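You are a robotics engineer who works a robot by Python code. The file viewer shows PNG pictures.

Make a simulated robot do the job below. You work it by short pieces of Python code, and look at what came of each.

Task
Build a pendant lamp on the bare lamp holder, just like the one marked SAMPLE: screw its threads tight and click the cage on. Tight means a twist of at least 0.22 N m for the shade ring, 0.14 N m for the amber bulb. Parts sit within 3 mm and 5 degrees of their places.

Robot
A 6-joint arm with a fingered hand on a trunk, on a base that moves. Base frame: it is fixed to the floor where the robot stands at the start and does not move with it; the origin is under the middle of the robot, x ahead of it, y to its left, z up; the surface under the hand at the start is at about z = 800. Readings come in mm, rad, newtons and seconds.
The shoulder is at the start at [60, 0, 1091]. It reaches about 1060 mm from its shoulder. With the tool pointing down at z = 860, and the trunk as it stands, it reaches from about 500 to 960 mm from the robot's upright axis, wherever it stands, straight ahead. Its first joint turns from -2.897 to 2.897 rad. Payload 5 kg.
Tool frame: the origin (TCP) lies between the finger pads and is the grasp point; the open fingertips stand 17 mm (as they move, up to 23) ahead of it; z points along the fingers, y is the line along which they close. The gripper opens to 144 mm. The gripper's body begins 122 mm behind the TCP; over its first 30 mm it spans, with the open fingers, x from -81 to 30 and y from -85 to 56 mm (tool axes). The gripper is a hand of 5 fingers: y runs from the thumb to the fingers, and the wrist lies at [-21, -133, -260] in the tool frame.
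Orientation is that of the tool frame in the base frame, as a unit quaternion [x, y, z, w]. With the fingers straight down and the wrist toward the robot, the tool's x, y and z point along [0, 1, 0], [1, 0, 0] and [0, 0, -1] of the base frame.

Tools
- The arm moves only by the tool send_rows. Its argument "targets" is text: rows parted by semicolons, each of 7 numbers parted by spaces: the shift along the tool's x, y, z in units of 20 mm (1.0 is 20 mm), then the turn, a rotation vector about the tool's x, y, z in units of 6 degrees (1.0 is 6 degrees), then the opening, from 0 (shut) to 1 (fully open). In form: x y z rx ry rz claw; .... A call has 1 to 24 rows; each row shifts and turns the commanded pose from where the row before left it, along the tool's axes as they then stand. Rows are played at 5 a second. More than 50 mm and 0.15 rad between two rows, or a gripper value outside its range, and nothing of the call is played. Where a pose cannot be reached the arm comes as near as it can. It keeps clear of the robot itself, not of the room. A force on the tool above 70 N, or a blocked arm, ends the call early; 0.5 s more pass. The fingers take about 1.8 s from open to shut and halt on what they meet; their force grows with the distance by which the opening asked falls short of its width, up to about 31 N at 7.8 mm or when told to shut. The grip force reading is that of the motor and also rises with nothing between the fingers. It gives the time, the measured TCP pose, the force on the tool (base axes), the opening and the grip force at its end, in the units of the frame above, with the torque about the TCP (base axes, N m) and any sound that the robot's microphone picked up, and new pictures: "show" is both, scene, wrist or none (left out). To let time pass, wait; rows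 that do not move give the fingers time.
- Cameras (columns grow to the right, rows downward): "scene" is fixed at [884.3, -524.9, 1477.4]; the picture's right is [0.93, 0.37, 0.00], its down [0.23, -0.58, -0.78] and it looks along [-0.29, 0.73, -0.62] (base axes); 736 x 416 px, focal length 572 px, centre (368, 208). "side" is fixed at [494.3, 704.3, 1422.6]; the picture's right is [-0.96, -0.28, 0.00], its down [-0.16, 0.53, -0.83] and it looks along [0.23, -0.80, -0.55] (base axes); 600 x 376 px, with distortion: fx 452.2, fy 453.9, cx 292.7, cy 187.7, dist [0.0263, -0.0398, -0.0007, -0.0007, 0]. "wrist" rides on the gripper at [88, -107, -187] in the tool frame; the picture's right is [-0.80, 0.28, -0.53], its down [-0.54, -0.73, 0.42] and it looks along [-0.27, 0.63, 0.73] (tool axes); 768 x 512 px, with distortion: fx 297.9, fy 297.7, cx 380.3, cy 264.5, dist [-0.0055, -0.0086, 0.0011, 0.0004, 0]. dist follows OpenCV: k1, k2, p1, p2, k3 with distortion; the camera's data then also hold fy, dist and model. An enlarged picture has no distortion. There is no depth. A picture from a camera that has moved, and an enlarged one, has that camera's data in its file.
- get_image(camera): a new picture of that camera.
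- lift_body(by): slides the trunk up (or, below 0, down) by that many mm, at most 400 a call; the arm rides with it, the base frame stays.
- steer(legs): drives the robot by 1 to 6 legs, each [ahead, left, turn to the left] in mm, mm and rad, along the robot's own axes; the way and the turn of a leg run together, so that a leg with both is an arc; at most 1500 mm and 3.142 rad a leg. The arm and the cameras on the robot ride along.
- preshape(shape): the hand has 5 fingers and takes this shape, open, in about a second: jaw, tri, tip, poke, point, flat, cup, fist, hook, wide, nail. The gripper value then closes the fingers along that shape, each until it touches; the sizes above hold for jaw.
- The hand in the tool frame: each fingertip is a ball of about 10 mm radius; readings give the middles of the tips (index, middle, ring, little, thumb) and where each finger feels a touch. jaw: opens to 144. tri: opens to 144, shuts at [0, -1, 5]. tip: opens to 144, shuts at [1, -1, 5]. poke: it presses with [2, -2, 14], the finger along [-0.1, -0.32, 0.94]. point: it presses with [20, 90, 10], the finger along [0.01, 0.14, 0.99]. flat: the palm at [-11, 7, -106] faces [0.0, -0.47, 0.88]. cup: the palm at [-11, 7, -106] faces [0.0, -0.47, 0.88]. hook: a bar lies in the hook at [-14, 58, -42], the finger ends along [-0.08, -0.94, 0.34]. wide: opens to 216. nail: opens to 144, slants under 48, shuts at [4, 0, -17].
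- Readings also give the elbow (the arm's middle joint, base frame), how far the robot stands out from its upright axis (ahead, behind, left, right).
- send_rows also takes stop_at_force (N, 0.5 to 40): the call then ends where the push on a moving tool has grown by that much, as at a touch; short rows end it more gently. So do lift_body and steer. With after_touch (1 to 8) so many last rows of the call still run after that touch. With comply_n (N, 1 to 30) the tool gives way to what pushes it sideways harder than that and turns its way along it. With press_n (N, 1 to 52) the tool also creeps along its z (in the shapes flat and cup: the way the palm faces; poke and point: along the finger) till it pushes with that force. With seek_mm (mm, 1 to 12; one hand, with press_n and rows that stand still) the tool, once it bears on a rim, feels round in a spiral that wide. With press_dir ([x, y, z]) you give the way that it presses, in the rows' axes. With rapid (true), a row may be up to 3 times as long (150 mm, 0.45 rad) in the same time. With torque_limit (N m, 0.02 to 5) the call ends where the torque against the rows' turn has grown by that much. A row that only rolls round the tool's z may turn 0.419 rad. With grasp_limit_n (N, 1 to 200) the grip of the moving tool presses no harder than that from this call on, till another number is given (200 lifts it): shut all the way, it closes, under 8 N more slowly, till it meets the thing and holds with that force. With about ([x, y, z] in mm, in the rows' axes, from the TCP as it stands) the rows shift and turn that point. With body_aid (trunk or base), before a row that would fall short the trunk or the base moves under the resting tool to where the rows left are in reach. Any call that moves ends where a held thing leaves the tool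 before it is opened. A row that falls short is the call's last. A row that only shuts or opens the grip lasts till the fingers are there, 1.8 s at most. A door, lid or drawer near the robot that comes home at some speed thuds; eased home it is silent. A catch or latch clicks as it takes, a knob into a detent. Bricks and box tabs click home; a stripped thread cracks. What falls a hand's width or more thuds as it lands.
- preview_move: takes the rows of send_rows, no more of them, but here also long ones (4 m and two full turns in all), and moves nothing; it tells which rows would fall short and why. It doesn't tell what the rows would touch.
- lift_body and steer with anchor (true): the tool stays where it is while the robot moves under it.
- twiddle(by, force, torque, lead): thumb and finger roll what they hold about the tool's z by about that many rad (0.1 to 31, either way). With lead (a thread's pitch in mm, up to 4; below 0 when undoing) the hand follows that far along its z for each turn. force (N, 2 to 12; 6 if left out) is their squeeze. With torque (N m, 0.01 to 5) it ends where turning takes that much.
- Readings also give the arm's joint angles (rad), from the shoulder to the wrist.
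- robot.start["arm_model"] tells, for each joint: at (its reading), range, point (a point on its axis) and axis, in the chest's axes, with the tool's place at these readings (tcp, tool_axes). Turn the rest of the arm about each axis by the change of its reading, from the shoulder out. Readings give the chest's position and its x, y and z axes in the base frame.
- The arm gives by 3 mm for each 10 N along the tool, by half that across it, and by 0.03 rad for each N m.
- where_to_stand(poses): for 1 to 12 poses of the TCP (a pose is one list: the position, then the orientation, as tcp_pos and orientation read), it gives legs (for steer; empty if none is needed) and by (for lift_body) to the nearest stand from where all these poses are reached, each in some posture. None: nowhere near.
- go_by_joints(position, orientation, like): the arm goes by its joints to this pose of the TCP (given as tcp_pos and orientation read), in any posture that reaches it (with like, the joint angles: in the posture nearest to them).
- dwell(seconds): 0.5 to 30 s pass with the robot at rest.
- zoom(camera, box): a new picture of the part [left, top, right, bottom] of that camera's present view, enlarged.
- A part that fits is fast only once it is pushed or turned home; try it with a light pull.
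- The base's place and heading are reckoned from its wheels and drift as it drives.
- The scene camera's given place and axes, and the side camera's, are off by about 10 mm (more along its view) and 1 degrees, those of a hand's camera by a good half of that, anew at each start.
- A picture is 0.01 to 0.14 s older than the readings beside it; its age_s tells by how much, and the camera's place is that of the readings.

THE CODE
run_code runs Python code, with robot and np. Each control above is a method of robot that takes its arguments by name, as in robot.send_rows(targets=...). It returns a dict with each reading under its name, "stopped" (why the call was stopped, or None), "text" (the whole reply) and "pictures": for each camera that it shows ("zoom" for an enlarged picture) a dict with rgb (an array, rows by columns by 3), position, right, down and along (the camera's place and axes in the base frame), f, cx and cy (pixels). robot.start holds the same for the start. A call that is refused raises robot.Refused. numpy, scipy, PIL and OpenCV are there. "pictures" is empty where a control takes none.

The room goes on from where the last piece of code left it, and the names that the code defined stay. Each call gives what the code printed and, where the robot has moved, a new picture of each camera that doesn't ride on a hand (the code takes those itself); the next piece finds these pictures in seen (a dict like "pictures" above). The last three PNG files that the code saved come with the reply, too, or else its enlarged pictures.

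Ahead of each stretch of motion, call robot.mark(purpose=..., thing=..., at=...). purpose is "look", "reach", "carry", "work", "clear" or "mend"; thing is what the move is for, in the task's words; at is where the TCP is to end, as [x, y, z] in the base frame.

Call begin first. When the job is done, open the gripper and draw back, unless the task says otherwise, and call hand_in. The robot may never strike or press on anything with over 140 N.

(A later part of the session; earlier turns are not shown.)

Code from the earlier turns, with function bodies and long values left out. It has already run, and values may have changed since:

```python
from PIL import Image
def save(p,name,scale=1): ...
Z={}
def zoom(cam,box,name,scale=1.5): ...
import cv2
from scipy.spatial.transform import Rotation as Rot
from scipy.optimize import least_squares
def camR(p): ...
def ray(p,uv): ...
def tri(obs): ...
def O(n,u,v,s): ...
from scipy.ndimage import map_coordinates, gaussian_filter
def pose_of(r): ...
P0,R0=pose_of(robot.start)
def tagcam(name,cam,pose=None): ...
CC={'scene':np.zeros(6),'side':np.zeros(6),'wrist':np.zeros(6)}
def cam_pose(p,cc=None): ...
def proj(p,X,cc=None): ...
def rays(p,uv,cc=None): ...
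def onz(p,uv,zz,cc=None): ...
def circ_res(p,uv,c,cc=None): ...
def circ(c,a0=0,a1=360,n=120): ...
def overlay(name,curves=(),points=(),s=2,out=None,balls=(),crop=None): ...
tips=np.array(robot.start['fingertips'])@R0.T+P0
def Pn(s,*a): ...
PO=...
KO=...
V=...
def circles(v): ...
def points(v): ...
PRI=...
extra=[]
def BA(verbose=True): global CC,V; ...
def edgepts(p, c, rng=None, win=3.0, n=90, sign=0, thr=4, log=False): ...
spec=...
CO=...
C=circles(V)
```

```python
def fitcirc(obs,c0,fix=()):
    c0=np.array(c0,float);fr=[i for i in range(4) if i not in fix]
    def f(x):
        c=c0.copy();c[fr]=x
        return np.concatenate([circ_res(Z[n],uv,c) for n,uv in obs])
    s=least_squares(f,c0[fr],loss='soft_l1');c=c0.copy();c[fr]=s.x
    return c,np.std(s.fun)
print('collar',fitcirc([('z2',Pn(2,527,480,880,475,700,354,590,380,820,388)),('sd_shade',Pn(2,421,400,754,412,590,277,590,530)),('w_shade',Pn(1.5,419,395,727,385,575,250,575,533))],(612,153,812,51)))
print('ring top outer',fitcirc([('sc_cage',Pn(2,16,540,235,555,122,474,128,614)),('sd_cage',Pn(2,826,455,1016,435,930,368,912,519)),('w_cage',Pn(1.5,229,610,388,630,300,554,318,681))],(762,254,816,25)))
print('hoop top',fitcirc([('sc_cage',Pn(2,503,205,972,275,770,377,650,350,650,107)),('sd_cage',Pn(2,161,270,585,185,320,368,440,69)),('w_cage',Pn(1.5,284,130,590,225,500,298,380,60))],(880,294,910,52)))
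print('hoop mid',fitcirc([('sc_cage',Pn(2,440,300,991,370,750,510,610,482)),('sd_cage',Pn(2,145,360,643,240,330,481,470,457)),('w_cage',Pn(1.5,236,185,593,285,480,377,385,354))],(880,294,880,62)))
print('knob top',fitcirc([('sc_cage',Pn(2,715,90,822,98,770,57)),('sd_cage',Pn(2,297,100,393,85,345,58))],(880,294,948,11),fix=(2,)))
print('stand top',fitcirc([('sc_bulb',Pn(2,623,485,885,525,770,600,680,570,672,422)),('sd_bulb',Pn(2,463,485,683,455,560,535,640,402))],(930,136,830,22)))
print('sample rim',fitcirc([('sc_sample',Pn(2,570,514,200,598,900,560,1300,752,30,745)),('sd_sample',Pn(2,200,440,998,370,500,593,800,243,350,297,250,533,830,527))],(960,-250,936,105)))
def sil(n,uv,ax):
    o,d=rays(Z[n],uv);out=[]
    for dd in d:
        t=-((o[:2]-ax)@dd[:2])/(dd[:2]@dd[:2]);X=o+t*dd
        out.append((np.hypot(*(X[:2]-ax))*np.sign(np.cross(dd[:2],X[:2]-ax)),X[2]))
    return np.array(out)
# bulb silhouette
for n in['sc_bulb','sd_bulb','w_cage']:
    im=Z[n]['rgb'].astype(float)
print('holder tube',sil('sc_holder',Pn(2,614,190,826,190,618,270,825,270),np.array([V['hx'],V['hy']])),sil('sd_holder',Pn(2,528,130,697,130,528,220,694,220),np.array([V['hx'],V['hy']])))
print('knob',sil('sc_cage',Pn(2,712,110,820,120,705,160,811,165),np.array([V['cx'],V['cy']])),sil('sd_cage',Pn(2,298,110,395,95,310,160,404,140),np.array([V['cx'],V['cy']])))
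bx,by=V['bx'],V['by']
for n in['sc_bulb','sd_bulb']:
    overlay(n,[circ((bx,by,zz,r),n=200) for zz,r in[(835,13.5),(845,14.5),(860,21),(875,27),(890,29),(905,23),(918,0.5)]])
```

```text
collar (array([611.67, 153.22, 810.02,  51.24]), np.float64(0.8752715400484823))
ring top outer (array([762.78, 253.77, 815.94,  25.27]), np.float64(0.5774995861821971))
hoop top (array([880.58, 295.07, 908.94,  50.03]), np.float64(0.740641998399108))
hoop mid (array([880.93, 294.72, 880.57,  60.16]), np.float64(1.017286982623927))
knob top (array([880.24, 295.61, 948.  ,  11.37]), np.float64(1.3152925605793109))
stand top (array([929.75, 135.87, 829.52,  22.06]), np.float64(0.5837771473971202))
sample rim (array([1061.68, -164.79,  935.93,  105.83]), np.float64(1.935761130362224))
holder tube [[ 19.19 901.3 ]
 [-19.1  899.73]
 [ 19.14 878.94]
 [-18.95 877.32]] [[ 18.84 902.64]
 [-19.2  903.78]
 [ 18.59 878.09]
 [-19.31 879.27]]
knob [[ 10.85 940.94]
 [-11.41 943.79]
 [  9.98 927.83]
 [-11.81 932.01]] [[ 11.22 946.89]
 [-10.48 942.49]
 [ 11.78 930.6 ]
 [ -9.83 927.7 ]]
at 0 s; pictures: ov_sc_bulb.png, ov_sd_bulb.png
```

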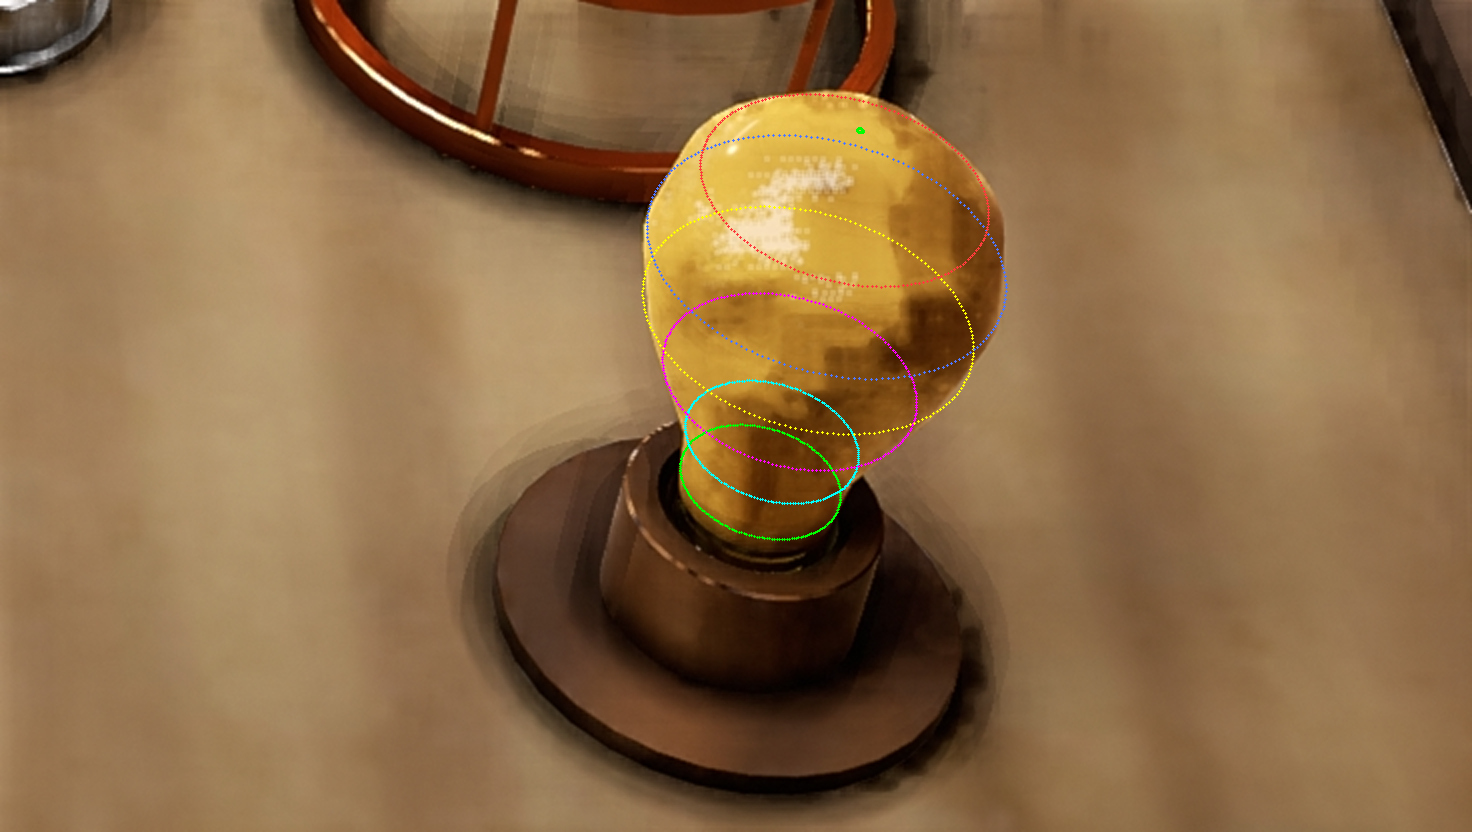

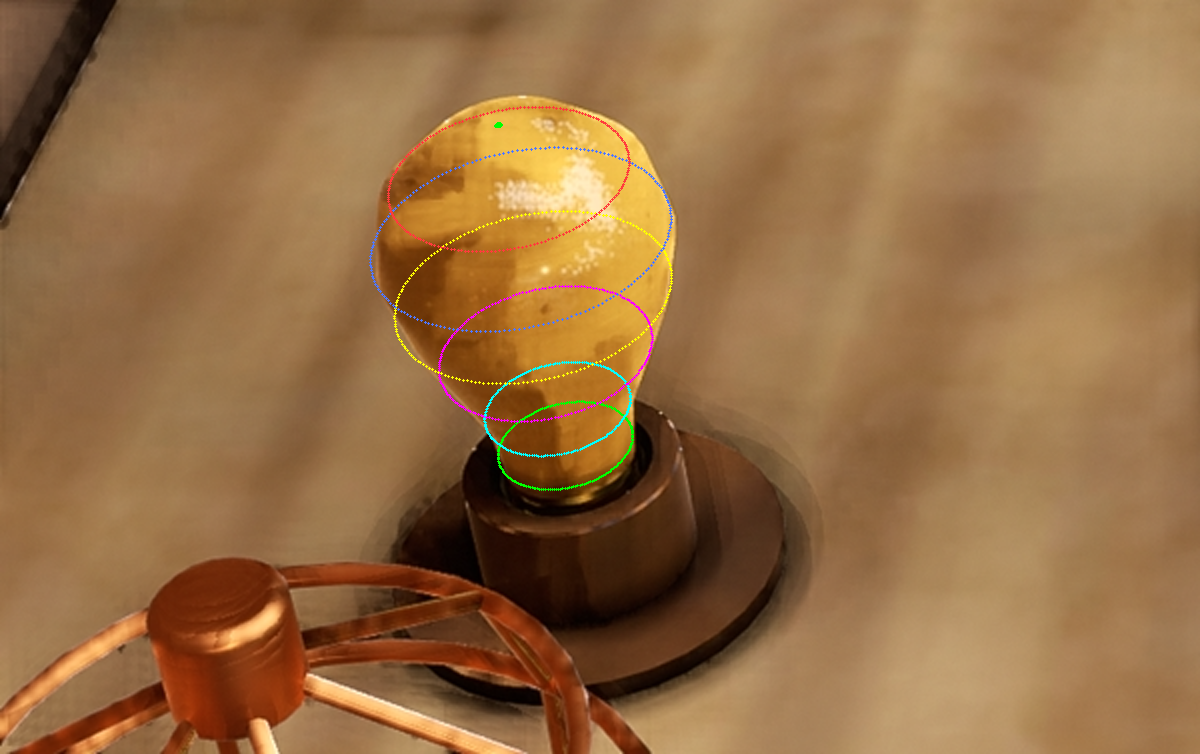

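```python
from scipy.spatial.transform import Slerp
Rd=np.array([[0,1,0],[1,0,0],[0,0,-1.]])
def RT(yaw=0,tx=0,ty=0): return Rot.from_euler('z',yaw,degrees=True).as_matrix()@Rd@Rot.from_rotvec(np.radians([tx,ty,0])).as_matrix()
ST={'P':P0.copy(),'R':R0.copy(),'g':1.0,'last':robot.start}
def rounded(W,rad):
    W=[np.array(w,float) for w in W];out=[W[0]]
    for i in range(1,len(W)-1):
        a,b,c=W[i-1],W[i],W[i+1];la=np.linalg.norm(a-b);lc=np.linalg.norm(c-b)
        r=rad[i-1] if hasattr(rad,'__len__') else rad
        p=b+(a-b)/la*min(r,la*(0.5 if i>1 else 0.95));q=b+(c-b)/lc*min(r,lc*(0.5 if i<len(W)-2 else 0.95))
        for t in np.linspace(0,1,15): out.append((1-t)**2*p+2*t*(1-t)*b+t*t*q)
    out.append(W[-1]);return np.array(out)
def plan(W,R1=None,g1=None,v=38,rad=50,rspan=(0,1),gspan=(0,1),n=None,ramp=2.5):
    Pp=rounded([ST['P']]+list(W),rad);s=np.r_[0,np.cumsum(np.linalg.norm(np.diff(Pp,axis=0),axis=1))];L=s[-1]
    R1=ST['R'] if R1 is None else R1;g0=ST['g'];g1=g0 if g1 is None else g1
    rv=Rot.from_matrix(ST['R'].T@R1).as_rotvec();ang=np.linalg.norm(rv)
    def prof(n):
        k=np.arange(n)+.5;w=np.minimum(1,np.minimum(k,n-k)/ramp+0.08);return np.cumsum(w)/w.sum()
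    if n is None:
        n=1
        while np.max(np.diff(np.r_[0,prof(n)]))*max(L/v,ang/(0.12*(rspan[1]-rspan[0])))>1: n+=1
    out=[]
    for u in prof(n):
        p=np.array([np.interp(u*L,s,Pp[:,k]) for k in range(3)]) if L>1e-6 else Pp[0]
        ur=np.clip((u-rspan[0])/(rspan[1]-rspan[0]),0,1);ug=np.clip((u-gspan[0])/(gspan[1]-gspan[0]),0,1)
        out.append((p,ST['R']@Rot.from_rotvec(rv*ur).as_matrix(),g0+(g1-g0)*ug))
    return out
def torows(poses,P=None,R=None):
    P=ST['P'] if P is None else P;R=ST['R'] if R is None else R;rows=[]
    for p,r,g in poses:
        d=R.T@(p-P)/20;w=np.degrees(Rot.from_matrix(R.T@r).as_rotvec())/6
        rows.append(' '.join(f'{x:.4f}' for x in np.r_[d,w,np.clip(g,0,1)]));P,R=p,r
    return '; '.join(rows)
LOG=[]
def show(r,full=False):
    ST['last']=r;LOG.append({k:v for k,v in r.items() if k!='pictures'})
    if full: print(r['text']);return
    skip=('joint angles','elbow','trunk travel','robot x','stands out','chest','shape','orientation')
    print(' | '.join(l for l in r['text'].split('\n') if not l.startswith(skip)))
    if 'orientation' in r:
        P,R=pose_of(r);print('   off cmd',P-ST['P'],'rot(base,deg)',np.degrees(Rot.from_matrix(R@ST['R'].T).as_rotvec()),'q',np.array(r['joint angles']))
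def sync(r=None):
    ST['P'],ST['R']=pose_of(r or ST['last'])
def run(poses,**kw):
    assert len(poses)<=24,len(poses)
    r=robot.send_rows(targets=torows(poses),**kw)
    ST['P'],ST['R'],ST['g']=poses[-1][0].copy(),poses[-1][1].copy(),poses[-1][2]
    show(r)
    if r['stopped'] or kw.get('press_n') or kw.get('comply_n'): print('STOP/sync:',r['stopped']);sync(r)
    return r
def hold(g,n=1): return [(ST['P'].copy(),ST['R'].copy(),g)]*n
def zoomat(cam,X,half,name,s=2,keep=True):
    base=dict(robot.start['pictures'][cam]) if cam!='wrist' else dict(robot.get_image(camera='wrist')['pictures']['wrist'])
    base['cam']=cam;u=proj(base,X)[0];o,R=cam_pose(base);h=half*base['f']/((np.array(X)-o)@R[:,2])
    H,W=base['rgb'].shape[:2];hh=max(h,H/12);hw=hh*W/H
    if cam=='wrist': hh=min(hh,H/2);hw=min(hw,W/2)
    u=np.array([np.clip(u[0],hw,W-hw),np.clip(u[1],hh,H-hh)])
    zz=robot.zoom(camera=cam,box=[float(u[0]-hw),float(u[1]-hh),float(u[0]+hw),float(u[1]+hh)])['pictures']['zoom']
    zz['cam']=cam;zz['tool']=pose_of(ST['last']);Z[name]=zz;save(zz,name+'.png',s if cam!='wrist' else 1.5);return zz
def wrist(name,s=1.5):
    p=robot.get_image(camera='wrist')['pictures']['wrist'];p['cam']='wrist';p['tool']=pose_of(ST['last']);Z[name]=p;save(p,name+'.png',s);return p
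sc0=dict(robot.start['pictures']['scene'],cam='scene');sd0=dict(robot.start['pictures']['side'],cam='side')
print('table corners',onz(sc0,[[290,198],[613,210],[690,385]],800),onz(sd0,[[357,135],[424,376],[20,376]],800))
def prev(p,R):
    r=robot.preview_move(targets=torows([(np.array(p,float),R,1)]));print(p,r['text'])
prev([716,157,842],RT(0,4));prev([801,-76,915],RT(0,4));prev([763,254,813],RT(0));prev([697,-80,885],RT(0));prev([930,136,893],RT(0));prev([930,136,1000],RT(0));prev([881,295,940],RT(0));prev([881,295,940],RT(15));prev([697,-80,1170],RT(0))
```

```text
table corners [[ 416.04  246.98  800.  ]
 [1007.85  438.63  800.  ]
 [1128.21   69.62  800.  ]] [[ 653.16 -507.17  800.  ]
 [ 419.78  248.35  800.  ]
 [1011.95  425.33  800.  ]]
[716, 157, 842] every row is in reach
fingertips at the last pose, as now bent (base frame): [[795.0, 167.0, 831.0], [796.0, 142.0, 830.0], [798.0, 119.0, 836.0], [797.0, 97.0, 862.0], [632.0, 157.0, 844.0]]
[801, -76, 915] every row is in reach
fingertips at the last pose, as now bent (base frame): [[881.0, -66.0, 904.0], [882.0, -91.0, 903.0], [883.0, -114.0, 909.0], [882.0, -136.0, 935.0], [718.0, -76.0, 917.0]]
[763, 254, 813] every row is in reach
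fingertips at the last pose, as now bent (base frame): [[843.0, 264.0, 808.0], [844.0, 239.0, 807.0], [845.0, 216.0, 813.0], [842.0, 194.0, 839.0], [679.0, 254.0, 810.0]]
[697, -80, 885] every row is in reach
fingertips at the last pose, as now bent (base frame): [[778.0, -70.0, 880.0], [779.0, -95.0, 879.0], [780.0, -118.0, 885.0], [777.0, -140.0, 911.0], [614.0, -80.0, 882.0]]
[930, 136, 893] every row is in reach
fingertips at the last pose, as now bent (base frame): [[1010.0, 146.0, 888.0], [1011.0, 121.0, 887.0], [1012.0, 98.0, 893.0], [1009.0, 76.0, 919.0], [846.0, 137.0, 890.0]]
[930, 136, 1000] every row is in reach
fingertips at the last pose, as now bent (base frame): [[1010.0, 146.0, 995.0], [1011.0, 121.0, 994.0], [1012.0, 98.0, 1000.0], [1009.0, 76.0, 1026.0], [846.0, 137.0, 997.0]]
[881, 295, 940] every row is in reach
fingertips at the last pose, as now bent (base frame): [[961.0, 305.0, 935.0], [962.0, 280.0, 934.0], [963.0, 257.0, 940.0], [960.0, 235.0, 966.0], [797.0, 296.0, 937.0]]
[881, 295, 940] every row is in reach
fingertips at the last pose, as now bent (base frame): [[955.0, 326.0, 935.0], [963.0, 302.0, 934.0], [970.0, 280.0, 940.0], [973.0, 258.0, 966.0], [799.0, 274.0, 937.0]]
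[697, -80, 1170] every row is in reach
fingertips at the last pose, as now bent (base frame): [[778.0, -70.0, 1165.0], [779.0, -95.0, 1164.0], [780.0, -118.0, 1170.0], [777.0, -140.0, 1196.0], [614.0, -80.0, 1167.0]]
at 0 s; pictures: scene, side
```

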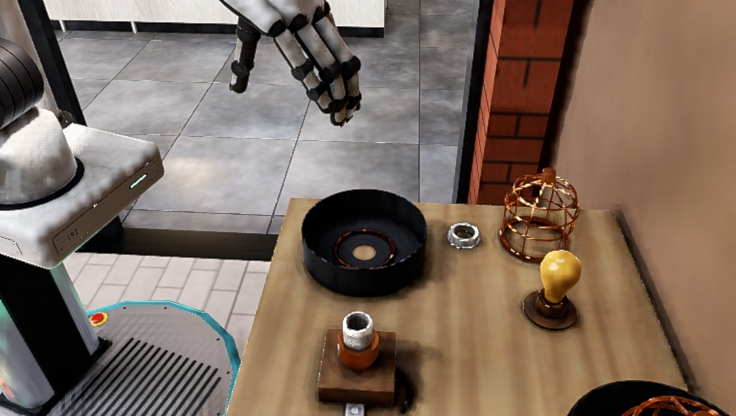

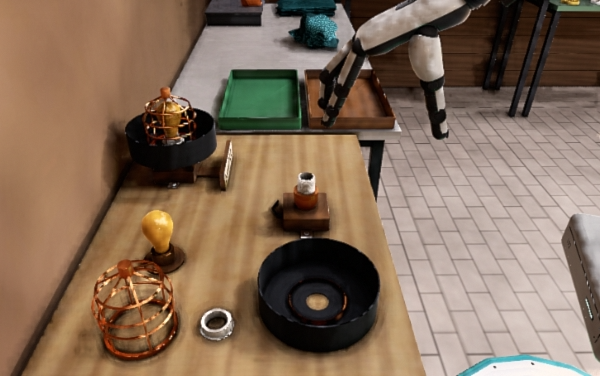

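```python
G1=np.array([V['sx']+104.3,V['sy']+3.5,843.])
robot.mark(purpose='reach',thing='shade',at=G1.round().tolist())
ps=plan([G1+[0,0,130],G1],R1=RT(0,4),g1=0.28,v=36,rad=90,rspan=(0,.7),gspan=(0,.7));print(len(ps))
r=run(ps)
wrist('w1');zoomat('scene',G1,70,'sc_g1');zoomat('side',G1,70,'sd_g1')
```

```text
13
clock: 3.6 | tcp_pos: [714.9, 157.5, 842.2] | ft_force: [-0.3, 0.2, -0.8] | torque: [0.01, 0.02, -0.01] | width: 41.2 | gripper_force: 0.0 | fingertips: [[7.8, 30.1, 6.7], [-16.1, 29.1, 5.1], [-38.2, 31.2, 0.3], [-60.7, 34.1, -17.4], [0.1, -31.0, 3.5]] | joints allow a turn about the tool's z of: [1.92, 0.0]
   off cmd [-1.2   0.66 -0.8 ] rot(base,deg) [0.01 0.05 0.24] q [-0.24  0.59  0.    1.73 -0.55  0.33  0.57]
at 4 s; pictures: scene, side, w1.png, sc_g1.png, sd_g1.png
```

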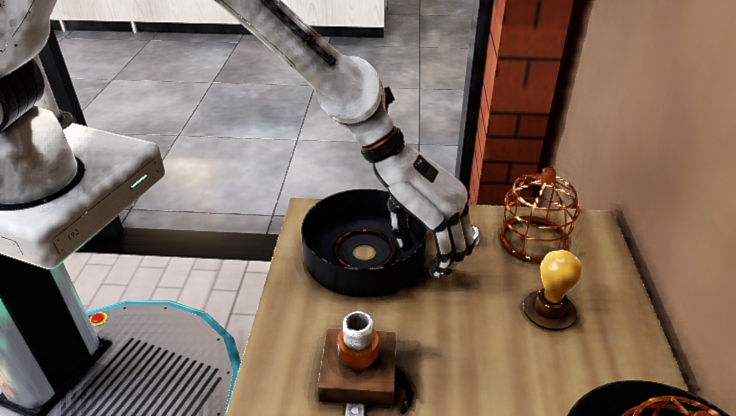

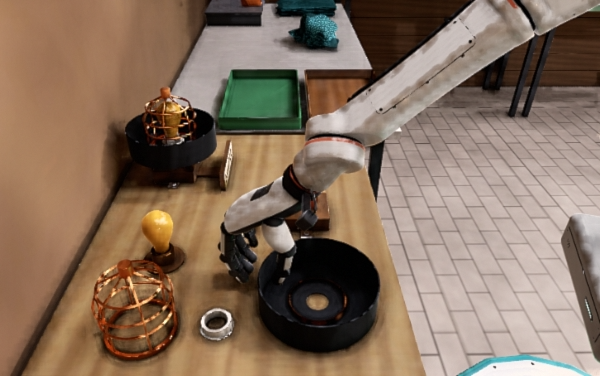

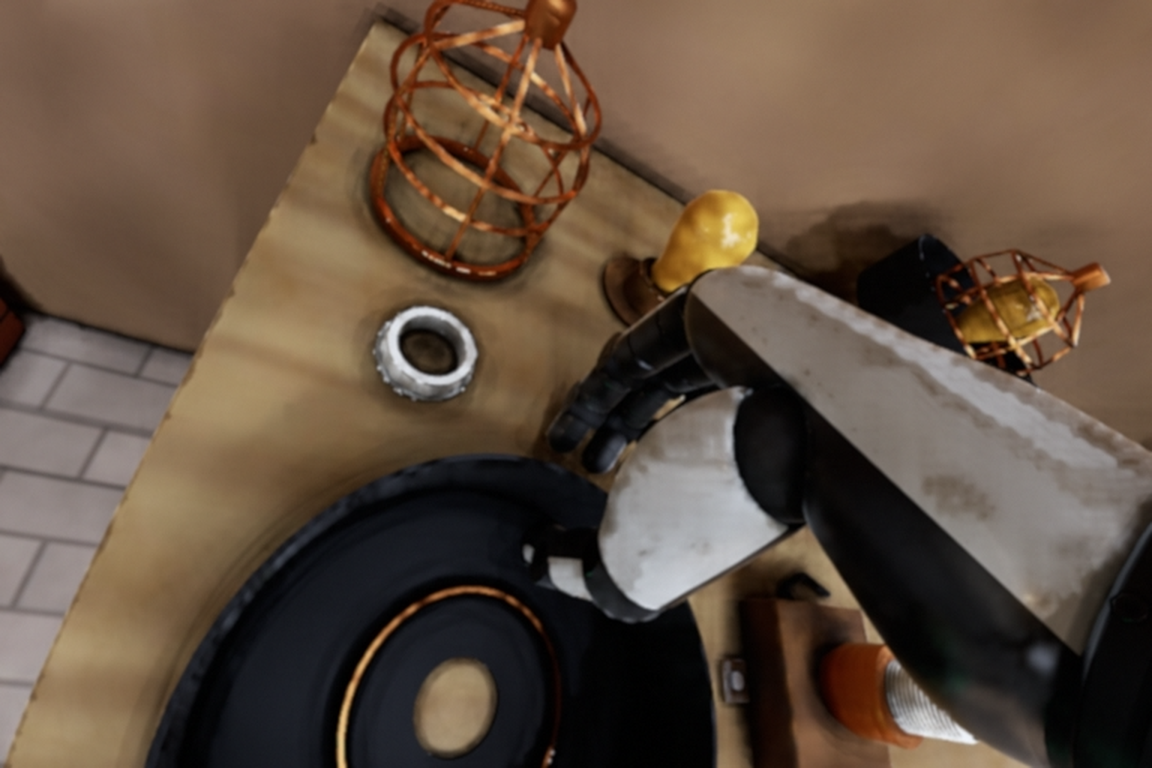

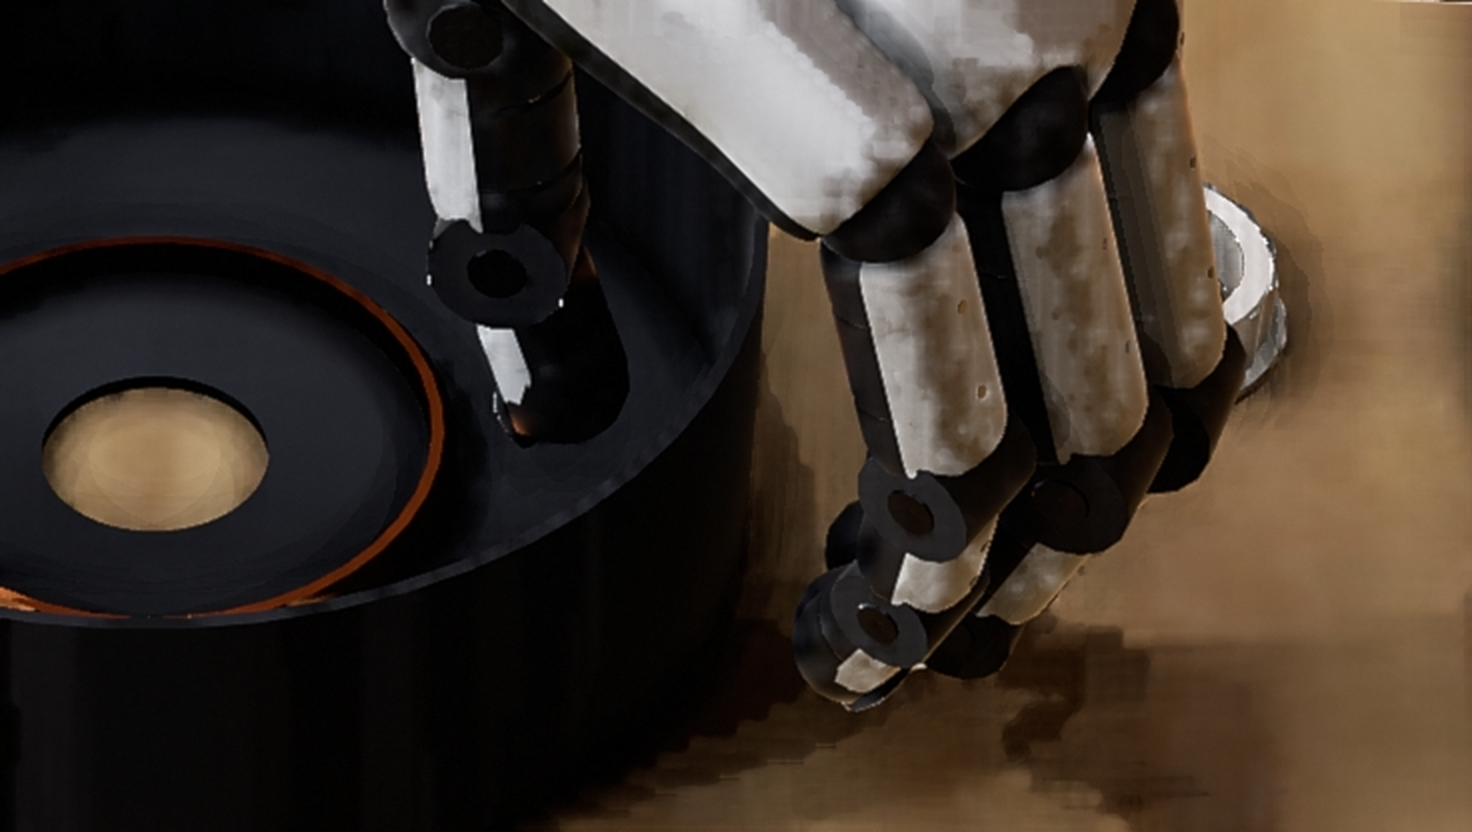

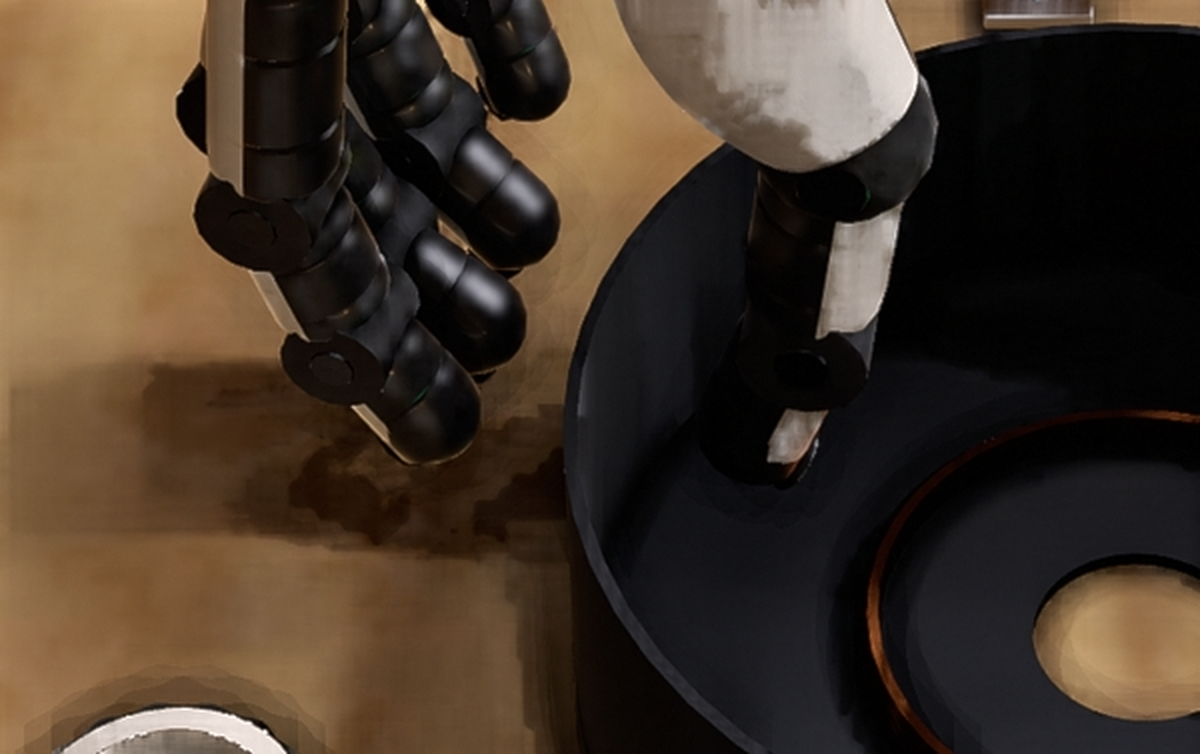

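```python
def tipsW(r): 
    P,R=pose_of(r);return np.array(r['fingertips'])@R.T+P
t1=tipsW(ST['last'])
zoomat('wrist',[V['rx'],V['ry'],810],45,'w1_ring');zoomat('wrist',[V['sx'],V['sy'],802],55,'w1_hole');zoomat('wrist',[V['cx'],V['cy'],870],100,'w1_cage');zoomat('wrist',[V['bx'],V['by'],860],70,'w1_bulb');zoomat('wrist',[V['hx'],V['hy'],860],70,'w1_holder')
C=circles(V)
overlay('w1_ring',[circ(C['r_in']),circ(C['r_fl'])],s=1.5)
overlay('w1',[circ(C[k]) for k in C],s=1.5,balls=[(t,9) for t in t1])
overlay('sd_g1',[circ(C[k]) for k in C],balls=[(t,9) for t in t1])
```

```text
at 4 s; pictures: ov_w1_ring.png, ov_w1.png, ov_sd_g1.png
```

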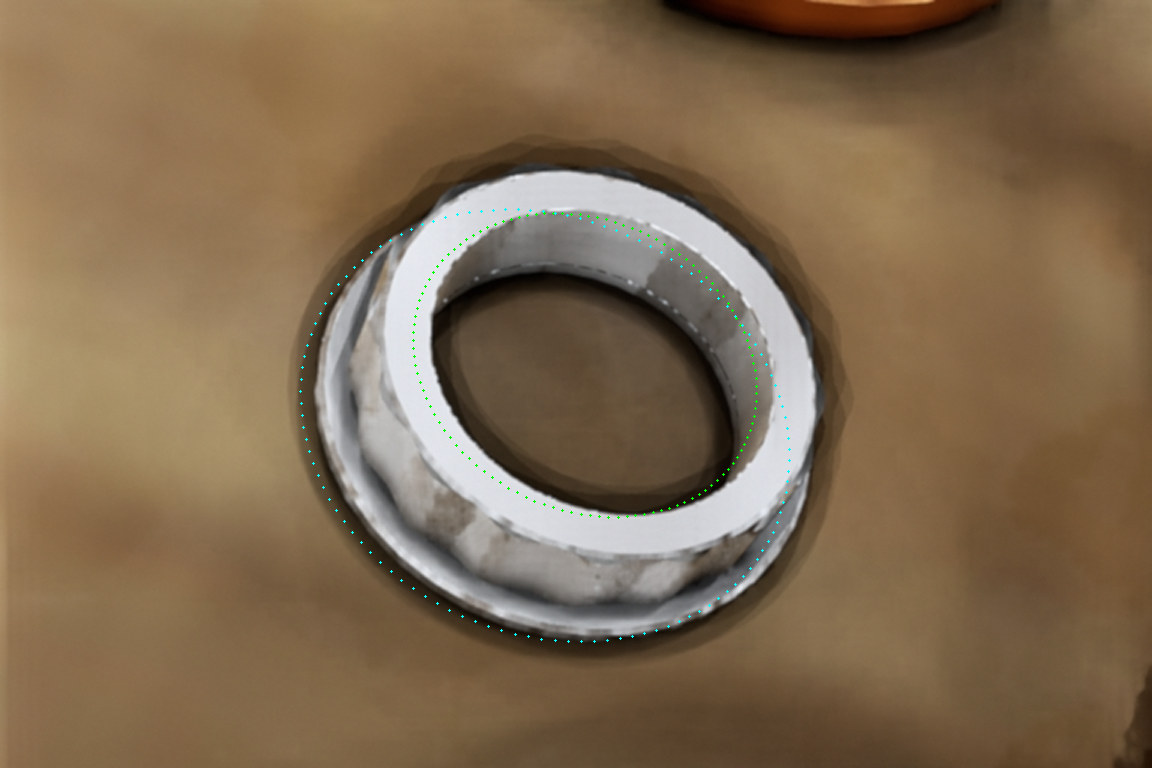

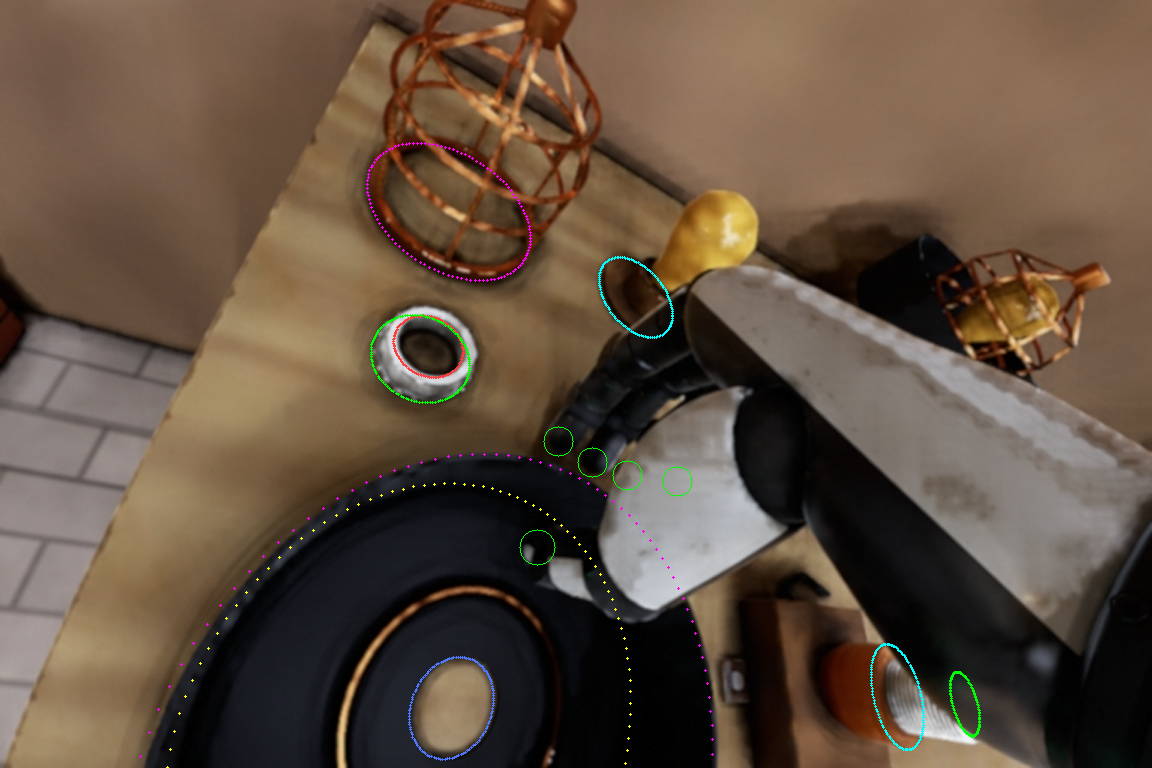

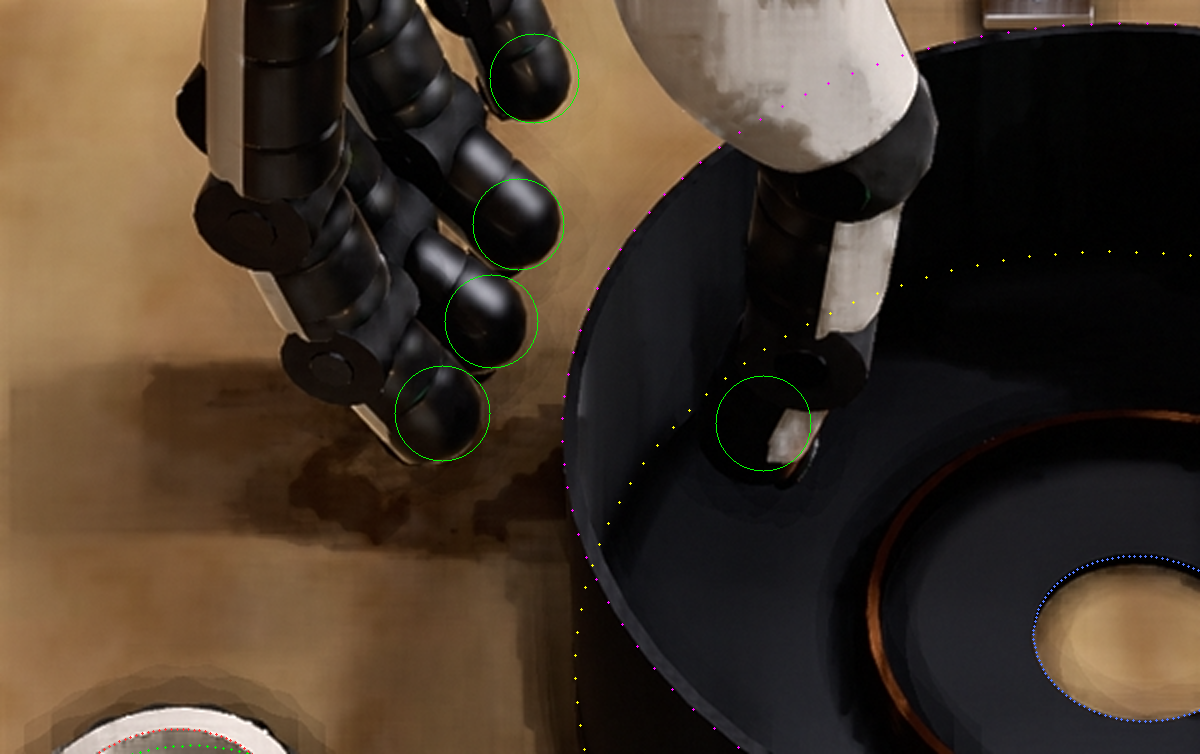

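```python
def track(n,c,rng=None,sign=0,wins=(14,4),free=(0,1),thr=4,log=False,npt=90):
    c=np.array(c,float)
    for w in wins:
        uv=edgepts(Z[n],c,rng,win=w,sign=sign,thr=thr,log=log,n=npt)
        c,sd=fitcirc([(n,uv)],c,fix=[i for i in range(4) if i not in free])
    res=circ_res(Z[n],uv,c);uv=uv[np.abs(res)<max(1.5,2.5*np.median(np.abs(res)))]
    print(n,c,len(uv),round(sd,2));return uv,c
C=circles(V)
uv,_=track('w1_ring',C['r_in'],sign=1,wins=(16,5),free=(0,1,3));CO.append(('w1_ring','r_in',uv))
uv,_=track('w1_hole',C['s_hole'],rng=[(0,85)],sign=-1,wins=(16,5));CO.append(('w1_hole','s_hole',uv))
uv,_=track('w1',C['s_rim'],rng=[(180,180)],sign=1,wins=(5,2.5),npt=200,thr=12);CO.append(('w1','s_rim',uv))
KO=[(n,X,uv,sg*1.5) for n,X,uv,sg in KO]
KO+=[('sd_g1',t1[0],Pn(2,439,419),3.),('sd_g1',t1[1],Pn(2,484,326),3.),('sd_g1',t1[2],Pn(2,517,226),3.),('sd_g1',t1[3],Pn(2,531,82),3.),('sd_g1',t1[4],Pn(2,756,428),4.),('sc_g1',t1[4],Pn(2,572,388),4.),('w1',t1[0],Pn(1.5,563,437),1.5),('w1',t1[1],Pn(1.5,598,458),1.5)]
BA()
C=circles(V)
overlay('w1',[circ(C[k]) for k in C],s=1.5,balls=[(t,9) for t in t1],points=CO[-1][2])
overlay('w1_holder',[circ(C[k]) for k in C],s=1.5)
overlay('w1_cage',[circ(C[k]) for k in C]+[circ((V['cx'],V['cy'],V['zt']+108.6,50)),circ((V['cx'],V['cy'],V['zt']+80.3,60))],s=1.5)
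```

```text
w1_ring [764.25 252.7  816.09  19.68] 89 0.58
w1_hole [612.88 151.45 802.31  20.01] 33 1.46
w1 [613.05 151.92 861.9  105.19] 52 0.89
sc_cage:r_fl [ 2.08 -0.66 -0.14 -2.39]
sc_bulb:b_base [-2.38  1.05  6.39 -7.98  0.75  3.09]
w_cage:b_base [-2.05 -1.02 -3.4   0.67]
sc_cage:c_base [-1.39  2.28  2.73  0.57]
sd_cage:c_base [ 2.91 -0.74 -1.42 -2.86  0.25]
w_cage:c_base [-0.03 -0.04 -0.52  1.8  -1.23]
sc_cage:knob [-0.02  2.77]
w_cage:knob [ 1.72 -1.54]
w_hand:known [ 0.73 -1.9 ]
sc_g1:known [-1.74 -1.29]
w1:known [-0.89  1.5 ]
w1:known [-1.36  1.48]
priwrist [ 0.82 -0.78 -0.92 -1.9   0.66  1.52]
{'scene': array([ 3.46,  2.11, -3.97,  0.47, -0.16,  0.15]), 'side': array([-4.59, -6.28, -0.41, -0.48,  0.15, -0.17]), 'wrist': array([ 3.3 , -3.13, -6.46, -0.87,  0.3 ,  0.7 ])}
zt=800.9±0.7, hx=696.1±0.8, hy=-80.2±0.6, h_top=909.6±0.7, h_rin=14.8±0.1, h_zsh=875.1±0.7, h_rsh=27.0±0.1, sx=611.4±0.5, sy=153.1±0.6, s_h=61.6±0.4, s_r=105.0±0.1, s_rh=19.8±0.1, rx=762.4±0.6, ry=253.1±0.6, r_h=15.9±0.2, r_rin=19.6±0.1, r_rfl=28.7±0.2, bx=929.1±0.6, by=135.2±0.9, b_r=40.3±0.2, cx=880.5±0.8, cy=293.0±0.8, c_r=59.3±0.2, c_h=148.1±0.5, scx=677.2±0.8, scy=-20.0±0.9, scz=807.9±1.2
at 4 s; pictures: ov_w1.png, ov_w1_holder.png, ov_w1_cage.png
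```

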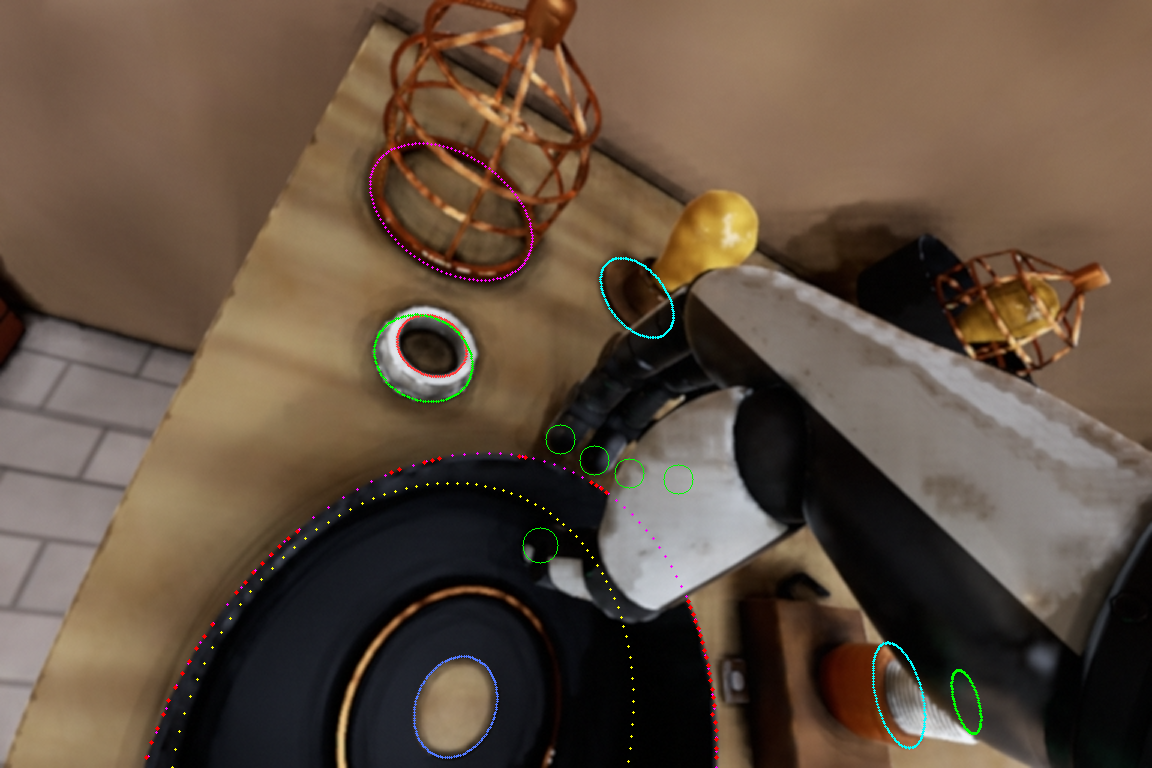

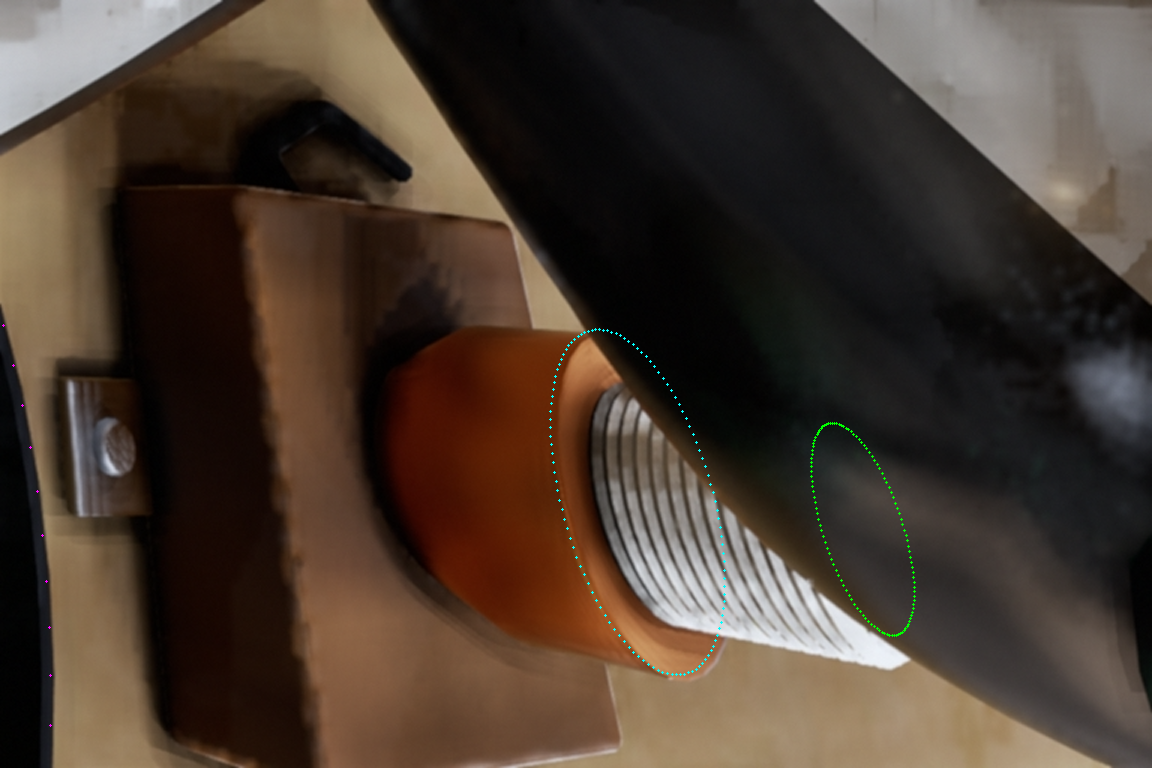

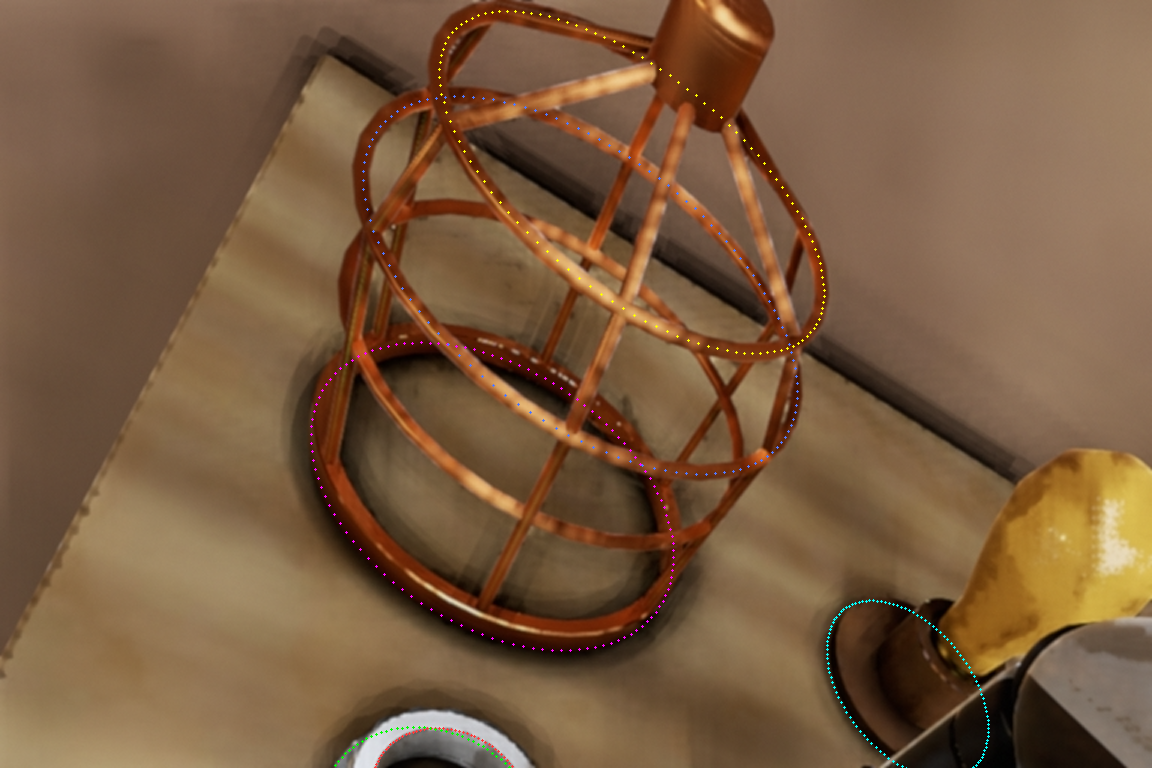

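```python
r=run(hold(0.12)+hold(0.0,3))
wrist('w2');zoomat('side',[650,153,840],100,'sd_g2')
C=circles(V)
overlay('w2',[circ(C[k]) for k in ['s_rim','s_hole']],s=1.5)
overlay('sd_g2',[circ(C[k]) for k in ['s_rim','s_hole']])
```

```text
clock: 6.5 | tcp_pos: [715.1, 157.2, 841.7] | ft_force: [-0.2, -0.5, -0.2] | mean force: [-0.16, -0.14, -0.14] | torque: [0.0, -0.07, 0.04] | width: 2.2 | gripper_force: 31.4 | fingertips: [[9.8, 4.8, 5.0], [-15.0, 7.6, 5.0], [-38.4, 2.5, 0.1], [-59.5, 4.5, -17.0], [0.7, -10.7, 1.8]] | touch: [[8.3, -1.2, 4.5], [-13.3, 0.0, 6.0], -, -, [1.7, -2.8, 1.5]] | joints allow a turn about the tool's z of: [1.92, 0.0]
   off cmd [-1.    0.36 -1.3 ] rot(base,deg) [ 0.01 -0.11  0.41] q [-0.24  0.59  0.    1.73 -0.55  0.33  0.57]
at 7 s; pictures: scene, side, sd_g2.png, ov_w2.png, ov_sd_g2.png
```

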